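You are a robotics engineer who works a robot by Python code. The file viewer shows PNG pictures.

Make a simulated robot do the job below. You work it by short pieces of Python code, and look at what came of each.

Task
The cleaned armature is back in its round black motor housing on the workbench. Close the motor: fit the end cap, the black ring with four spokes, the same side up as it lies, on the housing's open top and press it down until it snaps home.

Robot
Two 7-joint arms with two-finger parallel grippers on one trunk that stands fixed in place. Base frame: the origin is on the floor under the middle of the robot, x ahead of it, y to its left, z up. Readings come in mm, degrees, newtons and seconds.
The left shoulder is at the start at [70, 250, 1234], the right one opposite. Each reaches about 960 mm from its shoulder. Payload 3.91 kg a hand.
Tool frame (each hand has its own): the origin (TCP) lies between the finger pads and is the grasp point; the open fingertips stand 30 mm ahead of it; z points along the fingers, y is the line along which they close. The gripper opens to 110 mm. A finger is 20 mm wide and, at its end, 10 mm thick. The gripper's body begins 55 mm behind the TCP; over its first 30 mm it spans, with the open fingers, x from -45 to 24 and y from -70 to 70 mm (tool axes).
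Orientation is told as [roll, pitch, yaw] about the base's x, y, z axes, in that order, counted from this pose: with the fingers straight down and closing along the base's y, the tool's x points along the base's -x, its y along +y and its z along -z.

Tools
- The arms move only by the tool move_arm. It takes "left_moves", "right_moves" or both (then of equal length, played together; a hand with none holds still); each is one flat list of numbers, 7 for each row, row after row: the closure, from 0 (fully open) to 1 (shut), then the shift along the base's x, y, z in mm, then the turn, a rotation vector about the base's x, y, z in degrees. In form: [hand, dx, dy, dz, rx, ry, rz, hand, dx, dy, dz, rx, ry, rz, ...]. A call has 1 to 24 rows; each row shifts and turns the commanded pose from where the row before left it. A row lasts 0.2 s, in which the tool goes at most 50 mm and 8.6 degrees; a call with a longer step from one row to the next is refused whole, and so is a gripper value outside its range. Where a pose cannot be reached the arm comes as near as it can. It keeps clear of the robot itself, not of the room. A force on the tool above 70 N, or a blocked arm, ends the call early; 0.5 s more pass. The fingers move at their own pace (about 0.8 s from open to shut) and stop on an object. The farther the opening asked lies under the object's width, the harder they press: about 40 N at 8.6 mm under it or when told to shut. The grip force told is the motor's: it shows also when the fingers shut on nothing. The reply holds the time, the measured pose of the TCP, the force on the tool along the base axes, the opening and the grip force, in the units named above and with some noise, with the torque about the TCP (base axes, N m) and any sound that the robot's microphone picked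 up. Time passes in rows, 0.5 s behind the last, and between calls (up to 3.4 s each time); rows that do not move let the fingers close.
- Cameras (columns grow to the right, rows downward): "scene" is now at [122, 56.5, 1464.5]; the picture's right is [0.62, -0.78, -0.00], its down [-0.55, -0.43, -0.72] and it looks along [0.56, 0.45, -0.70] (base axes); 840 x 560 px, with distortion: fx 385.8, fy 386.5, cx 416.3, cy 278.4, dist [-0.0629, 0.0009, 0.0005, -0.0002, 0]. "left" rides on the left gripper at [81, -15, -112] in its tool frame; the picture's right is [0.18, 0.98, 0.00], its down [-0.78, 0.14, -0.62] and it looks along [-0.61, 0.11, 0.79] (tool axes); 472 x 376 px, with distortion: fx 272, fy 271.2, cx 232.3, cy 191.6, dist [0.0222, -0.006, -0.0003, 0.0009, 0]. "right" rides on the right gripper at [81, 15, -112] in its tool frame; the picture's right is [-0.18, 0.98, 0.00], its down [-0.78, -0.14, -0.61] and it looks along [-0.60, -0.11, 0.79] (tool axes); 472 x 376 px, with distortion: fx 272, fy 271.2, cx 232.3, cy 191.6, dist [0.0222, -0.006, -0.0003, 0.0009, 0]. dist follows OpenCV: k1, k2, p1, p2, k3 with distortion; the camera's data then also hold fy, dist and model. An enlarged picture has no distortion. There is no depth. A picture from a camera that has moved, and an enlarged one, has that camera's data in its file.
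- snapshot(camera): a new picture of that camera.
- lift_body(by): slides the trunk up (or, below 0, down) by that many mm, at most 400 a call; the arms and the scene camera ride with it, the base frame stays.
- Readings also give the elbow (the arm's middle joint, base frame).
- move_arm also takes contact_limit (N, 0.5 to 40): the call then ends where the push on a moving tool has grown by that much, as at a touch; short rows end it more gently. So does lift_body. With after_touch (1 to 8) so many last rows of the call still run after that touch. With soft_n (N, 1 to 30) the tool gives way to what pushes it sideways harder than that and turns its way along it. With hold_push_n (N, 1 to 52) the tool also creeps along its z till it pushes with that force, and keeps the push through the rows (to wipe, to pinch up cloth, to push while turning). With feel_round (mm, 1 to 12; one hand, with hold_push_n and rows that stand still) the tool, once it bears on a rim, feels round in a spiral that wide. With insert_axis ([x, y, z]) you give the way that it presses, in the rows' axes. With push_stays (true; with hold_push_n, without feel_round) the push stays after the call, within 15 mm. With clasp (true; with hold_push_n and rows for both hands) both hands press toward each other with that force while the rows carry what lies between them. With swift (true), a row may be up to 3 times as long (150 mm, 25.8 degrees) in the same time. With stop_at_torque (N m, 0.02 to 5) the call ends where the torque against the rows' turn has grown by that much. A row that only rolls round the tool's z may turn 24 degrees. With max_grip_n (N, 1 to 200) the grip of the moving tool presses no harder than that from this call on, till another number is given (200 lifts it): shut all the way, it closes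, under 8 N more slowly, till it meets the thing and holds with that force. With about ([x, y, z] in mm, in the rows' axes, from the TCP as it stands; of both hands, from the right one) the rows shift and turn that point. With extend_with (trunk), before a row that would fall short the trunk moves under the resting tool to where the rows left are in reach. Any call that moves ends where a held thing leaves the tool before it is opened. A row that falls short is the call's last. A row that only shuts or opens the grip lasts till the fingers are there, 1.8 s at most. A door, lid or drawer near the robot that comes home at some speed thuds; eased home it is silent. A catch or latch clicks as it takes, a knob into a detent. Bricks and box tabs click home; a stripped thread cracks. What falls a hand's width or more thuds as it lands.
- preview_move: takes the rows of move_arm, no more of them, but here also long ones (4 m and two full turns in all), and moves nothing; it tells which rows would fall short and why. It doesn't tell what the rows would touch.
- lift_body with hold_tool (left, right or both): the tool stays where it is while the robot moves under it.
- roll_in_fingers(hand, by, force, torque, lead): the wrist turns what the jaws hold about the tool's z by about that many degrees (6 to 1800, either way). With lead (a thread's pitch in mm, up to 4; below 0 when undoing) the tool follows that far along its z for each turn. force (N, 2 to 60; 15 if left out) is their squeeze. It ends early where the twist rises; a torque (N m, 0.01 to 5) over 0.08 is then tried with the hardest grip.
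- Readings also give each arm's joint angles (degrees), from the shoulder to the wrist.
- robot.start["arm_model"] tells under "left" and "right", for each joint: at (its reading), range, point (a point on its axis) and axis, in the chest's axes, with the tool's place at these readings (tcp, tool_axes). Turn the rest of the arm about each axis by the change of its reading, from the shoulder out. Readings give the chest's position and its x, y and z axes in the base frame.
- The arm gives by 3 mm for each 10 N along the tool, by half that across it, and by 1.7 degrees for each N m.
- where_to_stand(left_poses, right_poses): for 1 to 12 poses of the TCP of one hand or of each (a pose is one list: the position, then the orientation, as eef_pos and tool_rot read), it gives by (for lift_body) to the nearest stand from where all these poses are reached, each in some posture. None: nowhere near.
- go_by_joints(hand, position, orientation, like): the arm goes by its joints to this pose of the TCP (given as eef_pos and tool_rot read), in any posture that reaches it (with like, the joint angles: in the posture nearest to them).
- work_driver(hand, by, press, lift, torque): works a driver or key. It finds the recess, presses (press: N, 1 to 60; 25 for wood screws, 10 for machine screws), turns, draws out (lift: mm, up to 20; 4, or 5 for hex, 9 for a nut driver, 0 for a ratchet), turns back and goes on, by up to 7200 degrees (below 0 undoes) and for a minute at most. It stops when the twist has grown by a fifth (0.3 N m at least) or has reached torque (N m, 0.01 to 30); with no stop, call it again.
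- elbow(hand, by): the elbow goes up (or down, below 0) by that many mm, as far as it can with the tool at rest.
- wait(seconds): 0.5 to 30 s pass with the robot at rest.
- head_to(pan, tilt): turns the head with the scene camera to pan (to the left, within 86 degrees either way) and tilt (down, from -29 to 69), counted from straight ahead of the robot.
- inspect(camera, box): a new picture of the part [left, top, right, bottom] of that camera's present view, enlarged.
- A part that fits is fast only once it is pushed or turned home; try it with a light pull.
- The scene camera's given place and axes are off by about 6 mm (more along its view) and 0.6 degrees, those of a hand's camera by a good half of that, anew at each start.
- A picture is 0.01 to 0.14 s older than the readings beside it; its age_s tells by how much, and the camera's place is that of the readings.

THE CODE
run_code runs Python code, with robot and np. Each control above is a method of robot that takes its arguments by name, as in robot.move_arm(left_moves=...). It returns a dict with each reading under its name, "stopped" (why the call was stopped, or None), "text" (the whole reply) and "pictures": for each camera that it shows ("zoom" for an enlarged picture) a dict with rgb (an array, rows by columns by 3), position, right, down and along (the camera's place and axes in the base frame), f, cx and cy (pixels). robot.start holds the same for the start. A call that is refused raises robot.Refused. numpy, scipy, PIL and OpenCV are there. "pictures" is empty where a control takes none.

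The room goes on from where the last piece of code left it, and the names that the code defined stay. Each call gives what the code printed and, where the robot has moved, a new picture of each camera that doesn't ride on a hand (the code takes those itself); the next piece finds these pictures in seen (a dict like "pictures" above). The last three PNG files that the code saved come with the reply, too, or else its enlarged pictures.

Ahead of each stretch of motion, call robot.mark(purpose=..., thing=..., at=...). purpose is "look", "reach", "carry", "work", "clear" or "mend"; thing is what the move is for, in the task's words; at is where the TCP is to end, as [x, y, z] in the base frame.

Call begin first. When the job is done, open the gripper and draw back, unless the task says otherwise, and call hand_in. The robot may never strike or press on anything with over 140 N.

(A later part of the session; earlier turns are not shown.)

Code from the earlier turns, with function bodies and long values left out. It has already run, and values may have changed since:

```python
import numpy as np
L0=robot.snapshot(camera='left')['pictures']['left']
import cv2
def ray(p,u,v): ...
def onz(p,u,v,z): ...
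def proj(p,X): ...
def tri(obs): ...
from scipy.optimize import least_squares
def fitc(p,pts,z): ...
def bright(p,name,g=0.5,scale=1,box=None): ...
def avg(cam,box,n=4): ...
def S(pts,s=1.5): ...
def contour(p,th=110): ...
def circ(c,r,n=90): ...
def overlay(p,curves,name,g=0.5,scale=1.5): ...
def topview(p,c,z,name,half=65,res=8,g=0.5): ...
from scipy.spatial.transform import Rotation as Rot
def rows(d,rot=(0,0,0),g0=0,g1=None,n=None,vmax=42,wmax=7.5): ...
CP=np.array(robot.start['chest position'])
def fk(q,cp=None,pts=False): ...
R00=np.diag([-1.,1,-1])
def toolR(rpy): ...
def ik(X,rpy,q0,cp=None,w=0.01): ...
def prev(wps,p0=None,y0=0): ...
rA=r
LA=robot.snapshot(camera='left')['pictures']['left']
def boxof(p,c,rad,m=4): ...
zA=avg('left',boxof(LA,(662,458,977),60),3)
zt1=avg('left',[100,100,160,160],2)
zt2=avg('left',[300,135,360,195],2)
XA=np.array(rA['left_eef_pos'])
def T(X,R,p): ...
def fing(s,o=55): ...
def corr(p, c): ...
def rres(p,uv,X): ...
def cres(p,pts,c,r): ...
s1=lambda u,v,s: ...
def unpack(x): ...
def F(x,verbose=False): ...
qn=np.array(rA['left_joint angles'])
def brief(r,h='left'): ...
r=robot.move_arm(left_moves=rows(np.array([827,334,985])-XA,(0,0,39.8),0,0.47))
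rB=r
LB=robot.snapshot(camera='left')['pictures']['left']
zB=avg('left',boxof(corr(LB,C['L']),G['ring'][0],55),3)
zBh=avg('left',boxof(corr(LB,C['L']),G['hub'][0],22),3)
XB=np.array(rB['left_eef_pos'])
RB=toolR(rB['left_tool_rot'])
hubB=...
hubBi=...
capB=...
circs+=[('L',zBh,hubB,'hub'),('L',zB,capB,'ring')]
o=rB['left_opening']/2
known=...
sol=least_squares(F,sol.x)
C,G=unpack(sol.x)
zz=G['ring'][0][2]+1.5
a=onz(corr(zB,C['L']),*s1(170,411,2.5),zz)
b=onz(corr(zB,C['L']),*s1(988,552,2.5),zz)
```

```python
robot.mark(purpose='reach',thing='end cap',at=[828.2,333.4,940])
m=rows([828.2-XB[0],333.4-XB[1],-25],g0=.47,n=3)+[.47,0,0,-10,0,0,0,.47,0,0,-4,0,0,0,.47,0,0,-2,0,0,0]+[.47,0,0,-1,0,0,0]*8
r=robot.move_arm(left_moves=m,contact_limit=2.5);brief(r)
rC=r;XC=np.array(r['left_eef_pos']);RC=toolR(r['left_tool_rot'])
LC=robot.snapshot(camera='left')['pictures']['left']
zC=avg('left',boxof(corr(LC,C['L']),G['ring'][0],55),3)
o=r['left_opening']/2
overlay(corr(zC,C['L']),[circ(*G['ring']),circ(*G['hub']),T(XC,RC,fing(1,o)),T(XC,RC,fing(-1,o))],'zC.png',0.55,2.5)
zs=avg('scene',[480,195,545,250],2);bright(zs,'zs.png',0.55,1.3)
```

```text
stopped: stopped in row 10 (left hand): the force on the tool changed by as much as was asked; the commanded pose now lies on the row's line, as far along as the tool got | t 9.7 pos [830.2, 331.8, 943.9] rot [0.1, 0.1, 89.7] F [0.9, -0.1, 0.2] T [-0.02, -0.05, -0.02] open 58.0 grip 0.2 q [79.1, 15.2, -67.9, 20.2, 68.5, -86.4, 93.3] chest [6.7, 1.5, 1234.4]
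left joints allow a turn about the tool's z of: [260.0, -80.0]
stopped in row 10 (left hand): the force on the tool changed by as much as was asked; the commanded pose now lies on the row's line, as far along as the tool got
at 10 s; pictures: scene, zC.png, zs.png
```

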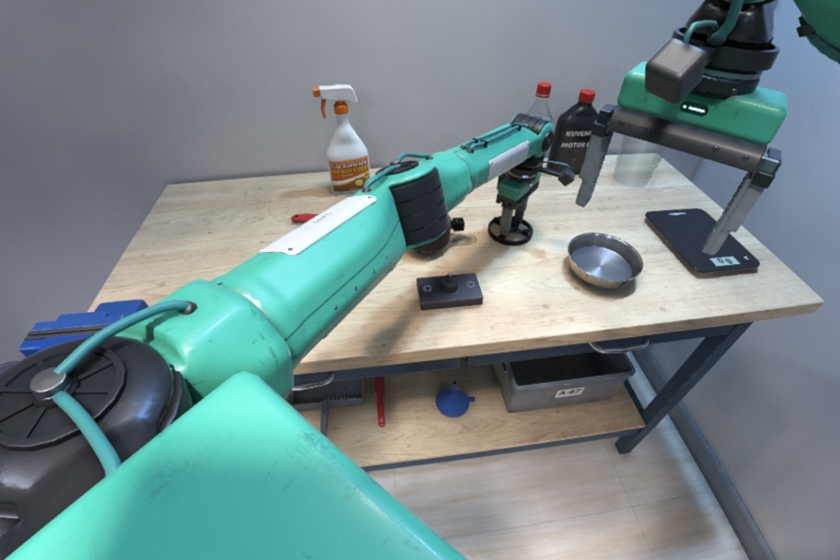

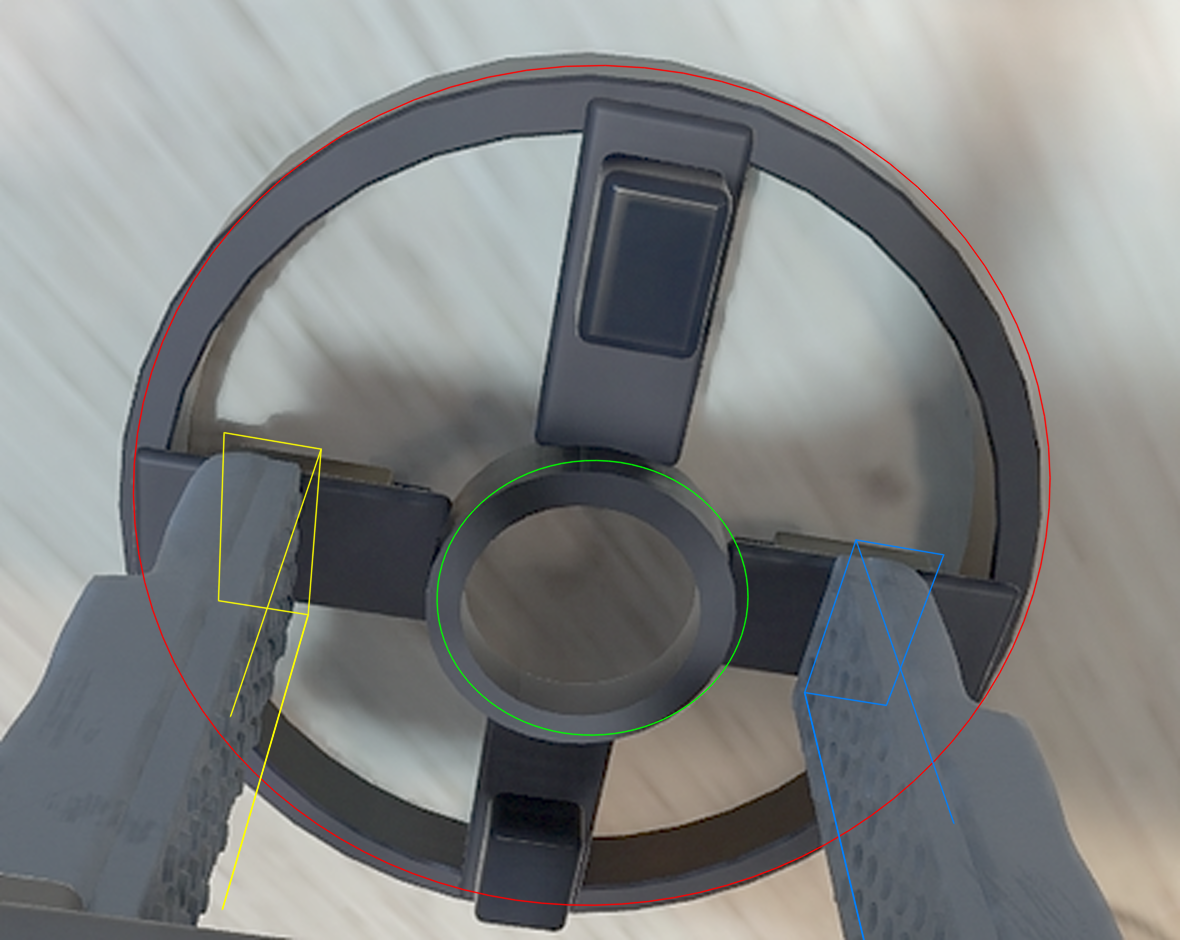

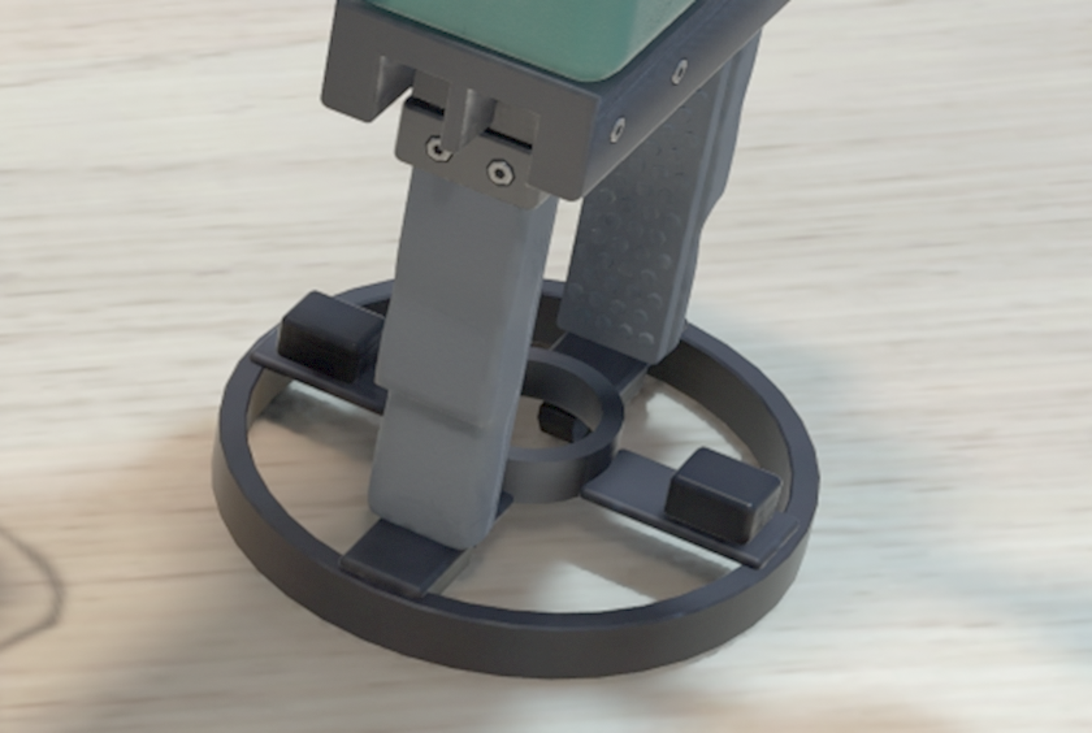

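```python
MB=np.c_[LB['right'],LB['down'],LB['along']]
CAM_R=RB.T@MB; CAM_T=RB.T@(LB['position']-XB)
def tcp_of(p):
    M=np.c_[p['right'],p['down'],p['along']];R=M@CAM_R.T;X=p['position']-R@CAM_T
    return X,R
def rpy(R): return Rot.from_matrix(R@R00.T).as_euler('xyz',degrees=True)
for p in (L0,LA,zA,zt1,LB,zB,LC,zC): X,R=tcp_of(p);print(X,rpy(R))
r=robot.snapshot(camera='left');print(r['text'])
hubC=S([(426,600),(460,520),(520,482),(585,470),(660,487),(715,535),(737,610),(700,692),(612,742),(570,745),(488,717),(445,672)],2.5)
capC=S([(121,500),(165,305),(290,173),(450,94),(590,75),(750,100),(880,172),(990,305),(1040,480),(1020,625),(760,868),(600,912),(420,876)],2.5)
for z in (917,918,919,920): print(z,fitc(corr(zC,C['L']),hubC,z),fitc(corr(zC,C['L']),capC,z-9.2))
```

```text
[ 408.92  518.62 1195.17] [-0.05 -0.05  0.  ]
[ 623.97  419.6  1115.16] [-0.22  0.13 50.34]
[ 623.97  419.6  1115.16] [-0.22  0.13 50.34]
[ 623.97  419.6  1115.16] [-0.22  0.13 50.34]
[825.5  334.31 985.08] [ 0.1  0.1 89.7]
[825.5  334.31 985.08] [ 0.1  0.1 89.7]
[830.9  332.93 943.64] [ 0.17  0.08 89.75]
[830.9  332.93 943.64] [ 0.17  0.08 89.75]
taken
917 (array([829.1, 334.7,  17.2]), np.float64(0.27)) (array([829.1, 334. ,  51.7]), np.float64(0.92))
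918 (array([829.2, 334.2,  17. ]), np.float64(0.27)) (array([829.2, 333.5,  51.3]), np.float64(0.91))
919 (array([829.3, 333.6,  16.9]), np.float64(0.27)) (array([829.3, 332.9,  51. ]), np.float64(0.91))
920 (array([829.5, 333. ,  16.8]), np.float64(0.26)) (array([829.4, 332.4,  50.6]), np.float64(0.9))
at 10 s; pictures: none, as the robot has not moved
```

```python
CAM_R=Rot.from_matrix(np.array([toolR(rr).T@np.c_[p['right'],p['down'],p['along']] for p,rr in ((L0,robot.start['left_tool_rot']),(LA,rA['left_tool_rot']),(LB,rB['left_tool_rot']),(LC,rC['left_tool_rot']))])).mean().as_matrix()
CAM_T=np.array([81.,-15,-112])
def intool(p,c=None):
    q=dict(p);q['position']=CAM_T.copy();q['right'],q['down'],q['along']=CAM_R.T
    return corr(q,CL if c is None else c)
oB=29.1
tipobs=[(zt1,s1(499,199,2),[10,-55,30]),(zt1,s1(517,590,2),[-10,-55,30]),(zt2,s1(428,165,2),[10,55,30]),(zt2,s1(281,497,2),[-10,55,30]),
(zB,s1(301,603,2.5),[10,-oB,30]),(zB,s1(899,701,2.5),[10,oB,30]),(zB,s1(849,864,2.5),[-10,oB,30])]
f=lambda c: np.concatenate([c/[3,3,4,.3,.3,.3]]+[rres(intool(p,c),uv,np.array(X,float))/0.3 for p,uv,X in tipobs])
s=least_squares(f,np.zeros(6));CL=s.x;print(CL,np.abs(s.fun).max())
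for z in (23,24,25,26): print(z,fitc(intool(zC),hubC,z),fitc(intool(zC),capC,z+9.2))
for z in (64,65,66,67): print(z,fitc(intool(zBh),hubB,z),fitc(intool(zB),capB,z+9.2))
```

```text
[ 1.69  2.55  4.39 -0.25 -0.09  0.11] 1.3974304943091909
23 (array([ 1. ,  2.2, 16.7]), np.float64(0.29)) (array([ 1.5,  2.1, 50.4]), np.float64(0.97))
24 (array([ 0.5,  2.3, 16.8]), np.float64(0.29)) (array([ 0.9,  2.2, 50.7]), np.float64(0.97))
25 (array([-0.1,  2.4, 17. ]), np.float64(0.29)) (array([ 0.4,  2.3, 51.1]), np.float64(0.98))
26 (array([-0.7,  2.5, 17.1]), np.float64(0.29)) (array([-0.1,  2.4, 51.5]), np.float64(0.99))
64 (array([ 2.9, -2.1, 16.7]), np.float64(0.1)) (array([ 3.4, -2.1, 50.3]), np.float64(0.86))
65 (array([ 2.5, -2. , 16.8]), np.float64(0.1)) (array([ 3. , -2. , 50.6]), np.float64(0.87))
66 (array([ 2.1, -2. , 16.9]), np.float64(0.1)) (array([ 2.6, -2. , 50.9]), np.float64(0.87))
67 (array([ 1.6, -1.9, 17. ]), np.float64(0.1)) (array([ 2.2, -1.9, 51.2]), np.float64(0.88))
at 10 s; pictures: none, as the robot has not moved
```

```python
robot.mark(purpose='reach',thing='end cap',at=[828.3,332.3,943])
r=robot.move_arm(left_moves=[.56,-2.3,-0.2,-0.5,0,0,0, 1,0,0,0,0,0,0]);brief(r)
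rD=r
LD=robot.snapshot(camera='left')['pictures']['left']
boxcap=boxof(intool(LD),(0,0,33),56)
zD=avg('left',boxcap,3)
overlay(intool(zD),[circ((0,0,33.2),50.8),circ((0,0,24),16.8)],'zD.png',0.55,2.5)
zs=avg('scene',[480,195,545,250],2);bright(zs,'zs.png',0.55,1.3)
```

```text
stopped: None | t 10.4 pos [825.8, 333.4, 942.9] rot [0.1, 0.1, 89.7] F [-2.2, 0.9, 2.3] T [0.01, -0.1, -0.03] open 33.9 grip 39.7 q [78.5, 16.6, -67.8, 23.2, 68.5, -86.9, 94.7] chest [5.7, 1.3, 1234.3]
left joints allow a turn about the tool's z of: [260.0, -80.0]
at 10 s; pictures: scene, zD.png, zs.png
```

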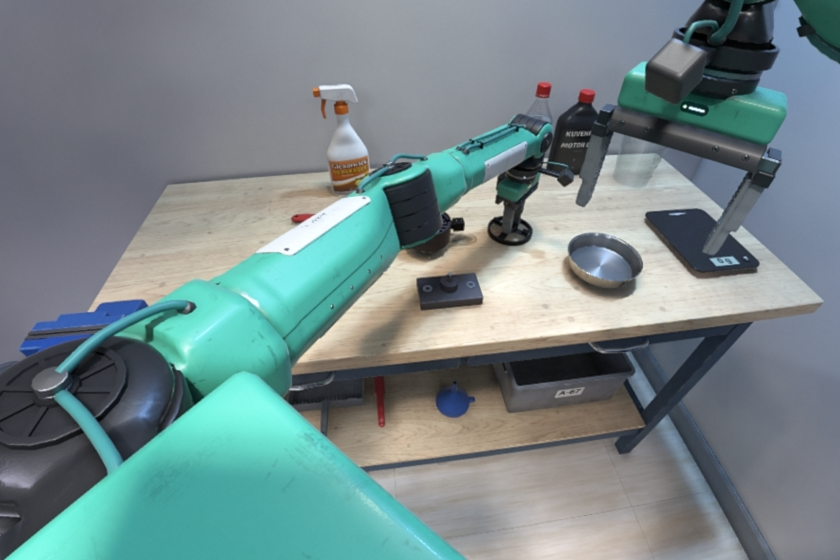

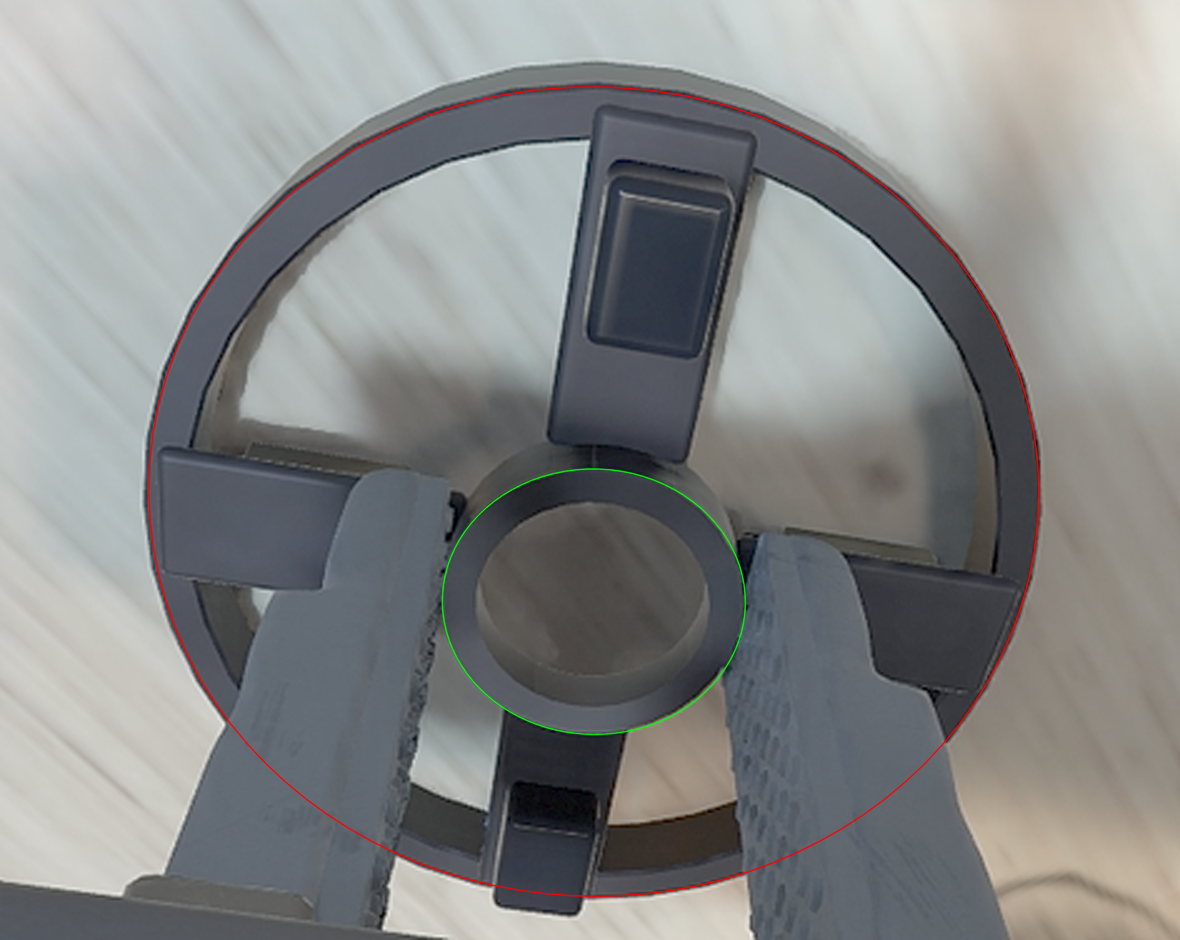

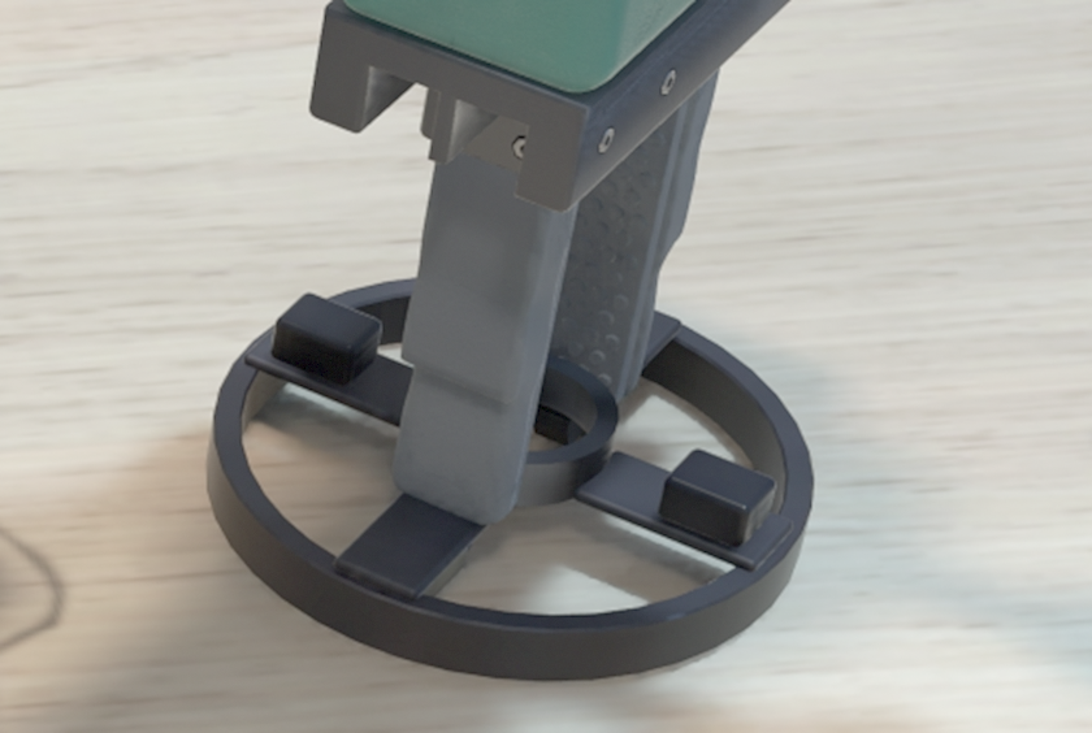

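```python
def bez(P,n,g):
    P=np.array(P,float);t=np.linspace(0,1,400)[:,None]
    B=(1-t)**3*P[0]+3*t*(1-t)**2*P[1]+3*t*t*(1-t)*P[2]+t**3*P[3]
    L=np.r_[0,np.cumsum(np.linalg.norm(np.diff(B,axis=0),axis=1))]
    w=np.array([min(1,(i+0.7)/2.5,(n-i-0.3)/2.5) for i in range(n)]);s=np.r_[0,np.cumsum(w)]/w.sum()*L[-1]
    Q=np.c_[[np.interp(s,L,B[:,k]) for k in range(3)]].T
    return Q,[float(v) for d in np.diff(Q,axis=0) for v in (g,*d,0,0,0)]
Q,m=bez([[826.8,333,943],[826.8,333,1060],[770,380,1072],[671.3,459,1042]],11,1);print(Q)
pv=robot.preview_move(left_moves=m)['text'];print(pv)
assert pv.startswith('every')
robot.mark(purpose='carry',thing='end cap',at=[671.3,459,1010])
r=robot.move_arm(left_moves=m);brief(r);rE=r
LE=robot.snapshot(camera='left')['pictures']['left']
zE=avg('left',[140,20,320,225],3)
overlay(intool(zE),[circ((0,0,33.2),50.8),circ((0,0,24),16.8)],'zE.png',0.5,3)
zs=avg('scene',[385,165,475,260],2);bright(zs,'zs.png',0.55,1.5)
```

```text
[[ 826.8   333.    943.  ]
 [ 826.69  333.09  951.62]
 [ 825.39  334.17  972.5 ]
 [ 819.74  338.82 1002.35]
 [ 807.55  348.83 1028.6 ]
 [ 788.28  364.56 1046.4 ]
 [ 765.3   383.26 1054.47]
 [ 741.41  402.61 1055.86]
 [ 717.53  421.88 1053.28]
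 [ 693.85  440.93 1048.28]
 [ 677.86  453.75 1043.95]
 [ 671.3   459.   1042.  ]]
every row is in reach
stopped: None | t 13.7 pos [670.5, 460.0, 1042.0] rot [0.2, 0.2, 89.7] F [-0.7, 0.9, -0.8] T [-0.01, -0.03, -0.03] open 33.9 grip 39.7 q [73.1, 53.2, -62.3, 76.2, 76.7, -101.0, 109.1] chest [3.9, 3.3, 1234.6]
left joints allow a turn about the tool's z of: [280.0, -60.0]
at 14 s; pictures: scene, zE.png, zs.png
```

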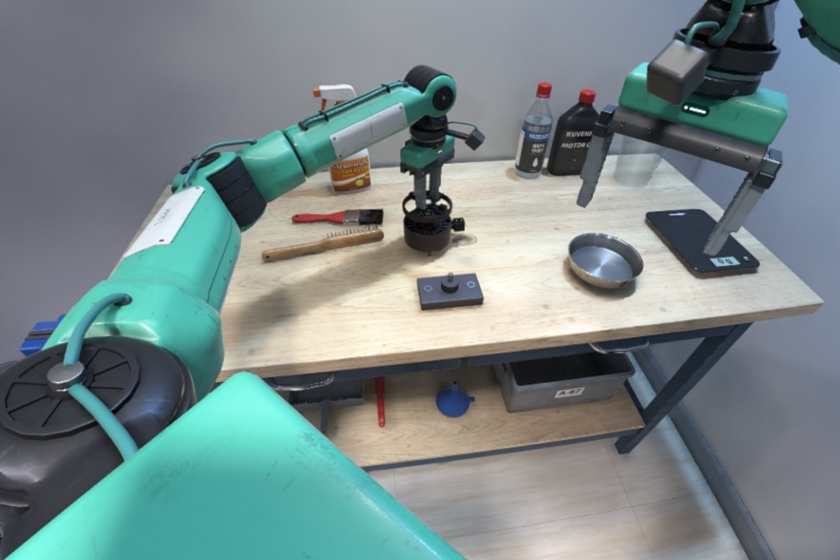

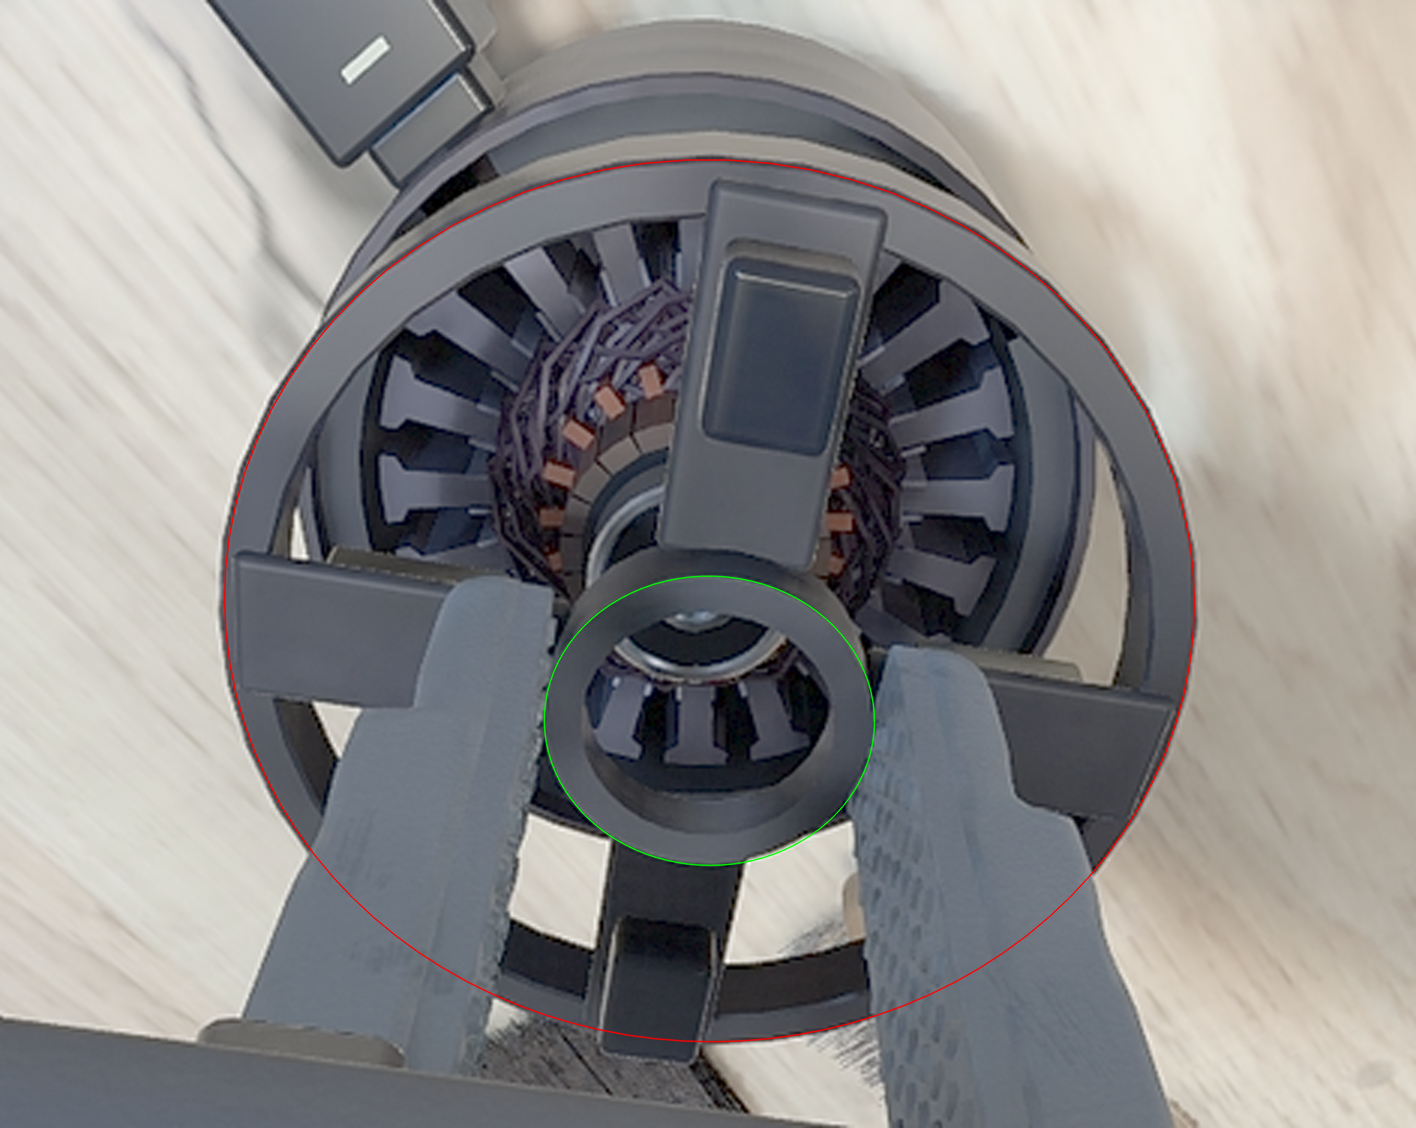

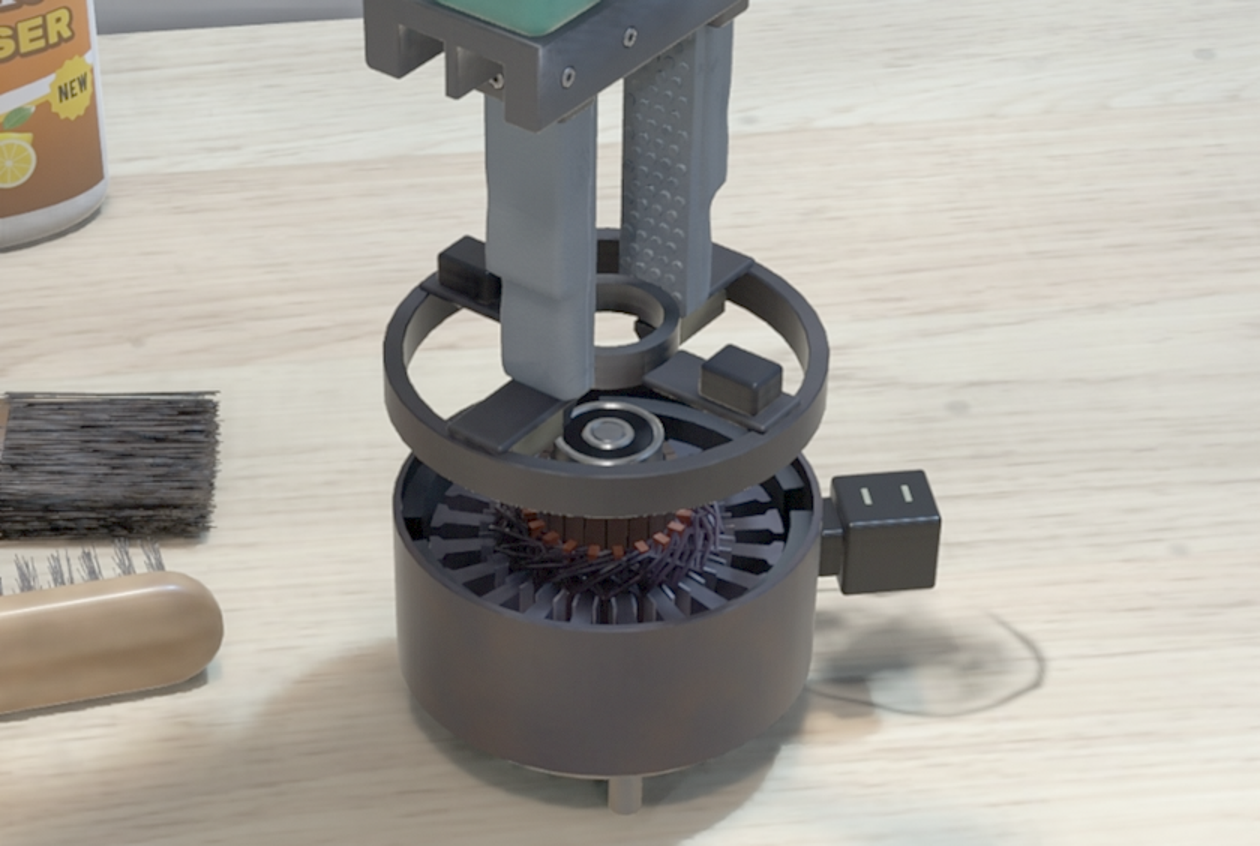

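```python
def edgefit(p,c,r,angs,sign,win=1.5,g=0.5):
    # radial search for the strongest edge; sign=+1: brighter outward
    im=((np.asarray(p['rgb'],float).mean(2)/255)**g).astype(np.float32);pts=[]
    for a in np.radians(angs):
        rr=np.linspace(r-win,r+win,61);X=np.c_[c[0]+rr*np.cos(a),c[1]+rr*np.sin(a),np.full(61,c[2])]
        uv=proj(p,X).astype(np.float32)
        v=cv2.remap(im,uv[None,:,0],uv[None,:,1],cv2.INTER_CUBIC)[0]
        d=sign*np.gradient(np.convolve(np.pad(v,2,'edge'),np.ones(5)/5,'valid'));k=d.argmax();pts.append(tuple(uv[k]))
    return pts
rimE=S([(322,315),(360,240),(402,187),(497,118),(600,81),(700,70),(800,85),(900,127),(985,193),(1030,250),(1095,450),(1090,545),(1055,635),(304,480),(311,550),(540,817),(600,838)],3)
for z in (73,74,75,76,77,78): print(z,fitc(intool(zE),rimE,z))
berE=S([(586,570),(605,520),(655,487),(625,660),(660,678),(700,685),(750,672),(783,642)],3)
for z in (55,56,57,58): print(z,fitc(intool(zE),berE,z))
zsE=corr(zs,C['S'])
capS=S([(384,350),(400,305),(430,275),(610,227),(790,281),(820,316),(829,355),(800,413),(700,465),(610,475),(510,463),(420,415)])
rimS=S([(393,505),(408,458),(802,455),(821,505),(790,568),(700,619),(610,631),(520,619),(430,570)])
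for z in (1008,1009,1010): print('cap',z,fitc(zsE,capS,z))
for z in (965,966,967): print('rim',z,fitc(zsE,rimS,z),onz(zsE,*s1(607,432,1.5),z+19))
overlay(intool(zE),[circ((0,0,33.2),50.9),circ((0,0,76),50.9),circ((0,0,57),13.2)],'zE.png',0.5,3)
```

```text
73 (array([ 1.4, -2. , 50.1]), np.float64(0.84))
74 (array([ 1. , -2. , 50.4]), np.float64(0.84))
75 (array([ 0.6, -1.9, 50.7]), np.float64(0.85))
76 (array([ 0.2, -1.9, 50.9]), np.float64(0.85))
77 (array([-0.2, -1.8, 51.2]), np.float64(0.86))
78 (array([-0.7, -1.7, 51.5]), np.float64(0.86))
55 (array([ 1. , -2.1, 12.9]), np.float64(0.15))
56 (array([ 0.5, -2. , 13. ]), np.float64(0.16))
57 (array([ 0.1, -2. , 13. ]), np.float64(0.16))
58 (array([-0.4, -1.9, 13.1]), np.float64(0.16))
cap 1008 (array([671.8, 459.9,  51.1]), np.float64(0.68))
cap 1009 (array([670.6, 459. ,  51. ]), np.float64(0.68))
cap 1010 (array([669.4, 458.1,  50.9]), np.float64(0.68))
rim 965 (array([671.7, 459.1,  51. ]), np.float64(0.54)) [671.65 459.36 984.  ]
rim 966 (array([670.6, 458.3,  50.9]), np.float64(0.54)) [670.51 458.52 985.  ]
rim 967 (array([669.5, 457.5,  50.8]), np.float64(0.54)) [669.37 457.68 986.  ]
at 14 s; pictures: zE.png
```

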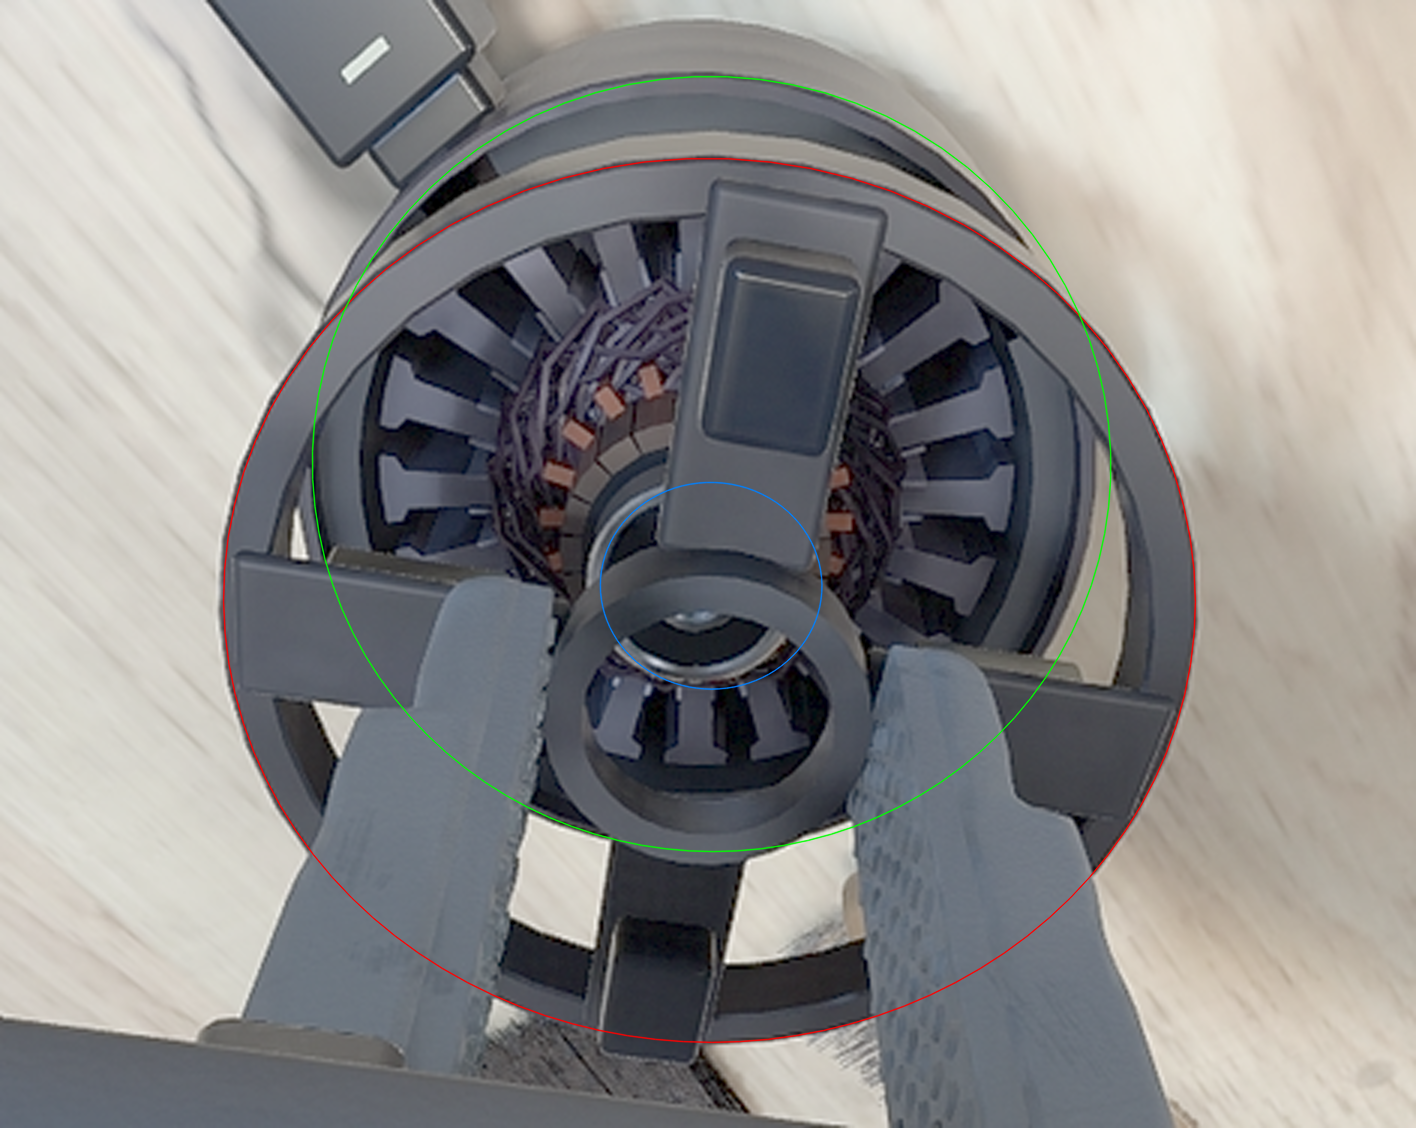

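```python
robot.mark(purpose='carry',thing='end cap',at=[672.3,459.5,1010])
r=robot.move_arm(left_moves=rows([1.8,0,-20],g0=1,n=4),contact_limit=4);brief(r);rF=r
zF_=avg('left',[140,20,320,225],3)
overlay(intool(zF_),[circ((0,0,33.2),50.9),circ((0,0,56),50.9),circ((0,0,37),13.0)],'zF.png',0.5,3)
zFh=avg('left',[200,115,262,180],3)
overlay(intool(zFh),[circ((0,0,24),13.0),circ((0,0,37),13.0),circ((0,0,37),6.2)],'zFh.png',0.5,2.5)
zs=avg('scene',[395,185,465,250],2);bright(zs,'zs.png',0.55,1.5)
```

```text
stopped: None | t 15.2 pos [672.9, 458.4, 1021.8] rot [0.2, 0.1, 89.7] F [-0.8, -0.3, -1.7] T [-0.01, -0.01, 0.01] open 33.9 grip 39.9 q [71.5, 52.8, -62.4, 75.5, 76.0, -99.1, 108.7] chest [3.9, 3.3, 1234.6]
left joints allow a turn about the tool's z of: [280.0, -60.0]
at 15 s; pictures: scene, zF.png, zFh.png, zs.png
```

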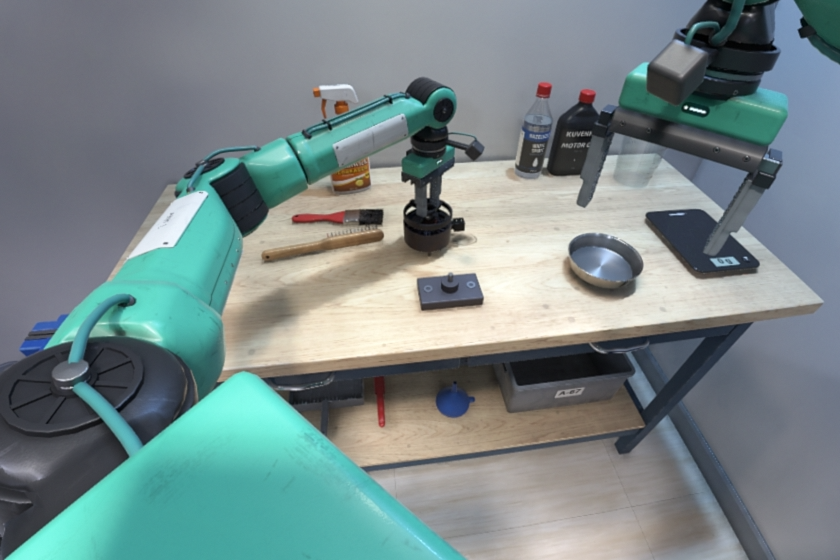

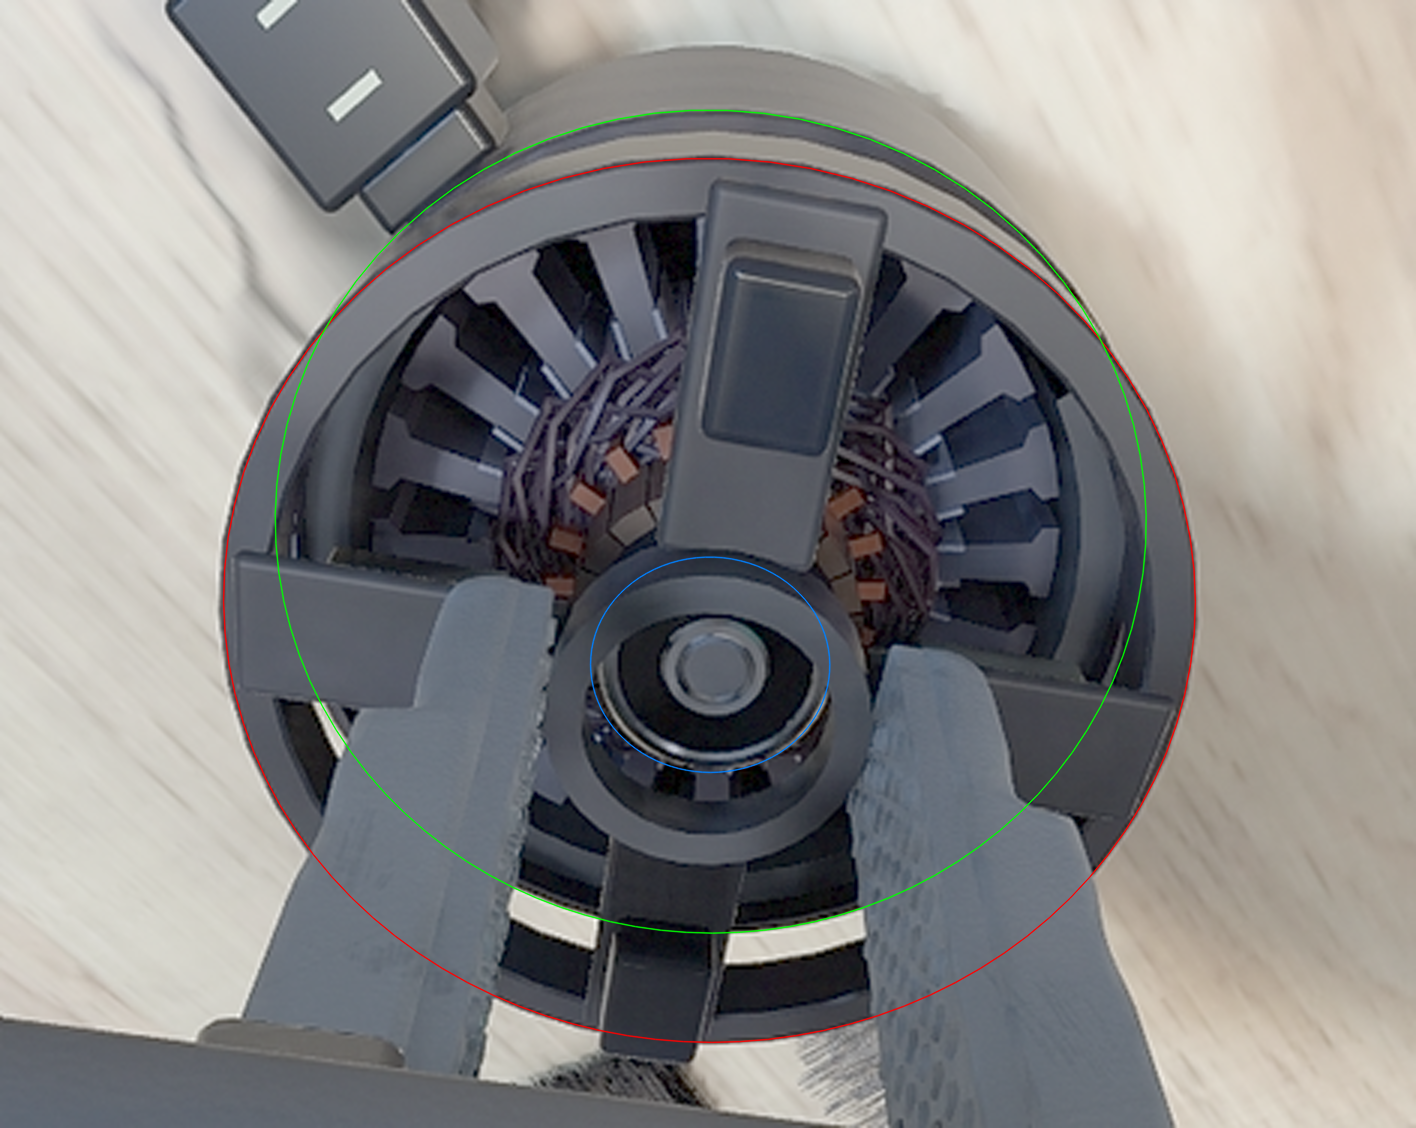

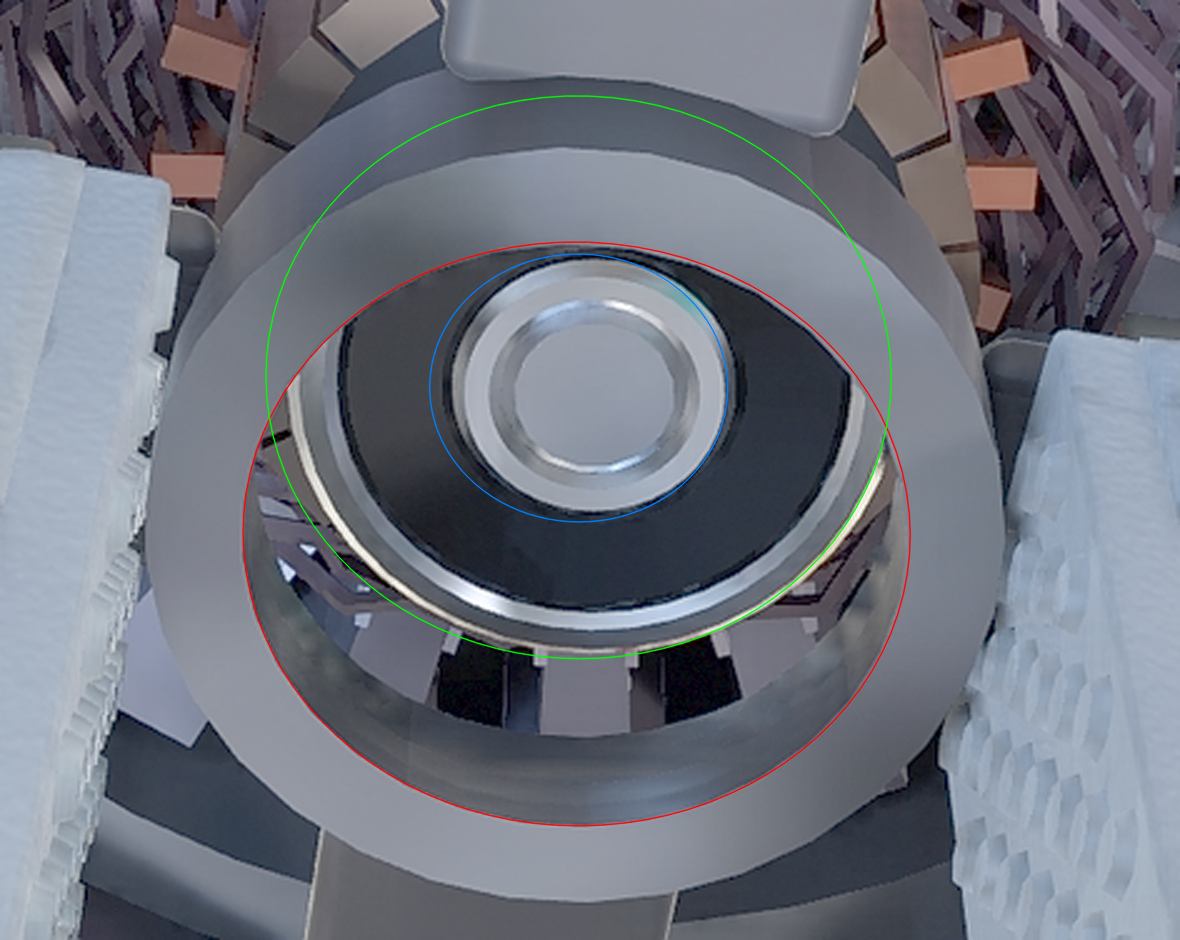

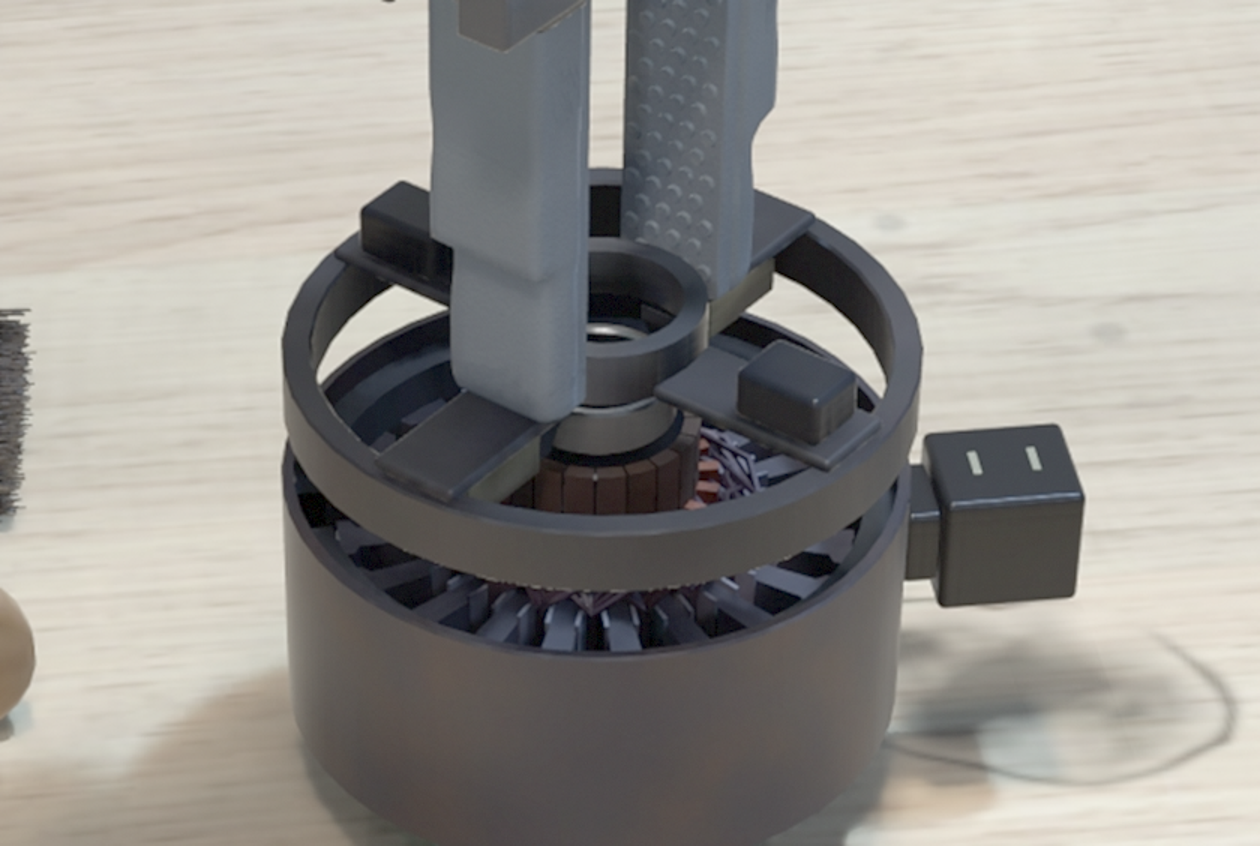

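```python
robot.mark(purpose='carry',thing='end cap',at=[672.2,459,1009])
m=[1,-0.55,0,-1.5,0,0,0]+[1,0,0,-1.5,0,0,0]*10
r=robot.move_arm(left_moves=m,contact_limit=6);brief(r);rG=r
def views(dz):
    a=avg('left',[140,20,320,225],3)
    overlay(intool(a),[circ((0,0,33.2),50.9),circ((0,0,dz),50.9)],'v1.png',0.5,2.5)
    b=avg('left',[200,115,262,180],3)
    overlay(intool(b),[circ((0,0,24),13.0),circ((0,0,dz-19),6.2)],'v2.png',0.5,2)
    c=avg('scene',[395,185,465,250],3);bright(c,'v3.png',0.55,1.5);return a,b,c
vG=views(r['left_eef_pos'][2]-965.9)
```

```text
stopped: stopped in row 11 (left hand): the force on the tool changed by as much as was asked; the commanded pose now lies on the row's line, as far along as the tool got | t 18.1 pos [672.3, 459.5, 1009.0] rot [0.1, 0.1, 89.7] F [2.0, 1.3, -0.6] T [0.08, -0.11, 0.0] open 33.9 grip 39.9 q [70.2, 52.9, -62.4, 75.8, 75.6, -97.9, 108.7] chest [4.0, 3.4, 1234.6]
left joints allow a turn about the tool's z of: [280.0, -60.0]
heard: snap
stopped in row 11 (left hand): the force on the tool changed by as much as was asked; the commanded pose now lies on the row's line, as far along as the tool got
at 18 s; pictures: scene, v1.png, v2.png, v3.png
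```

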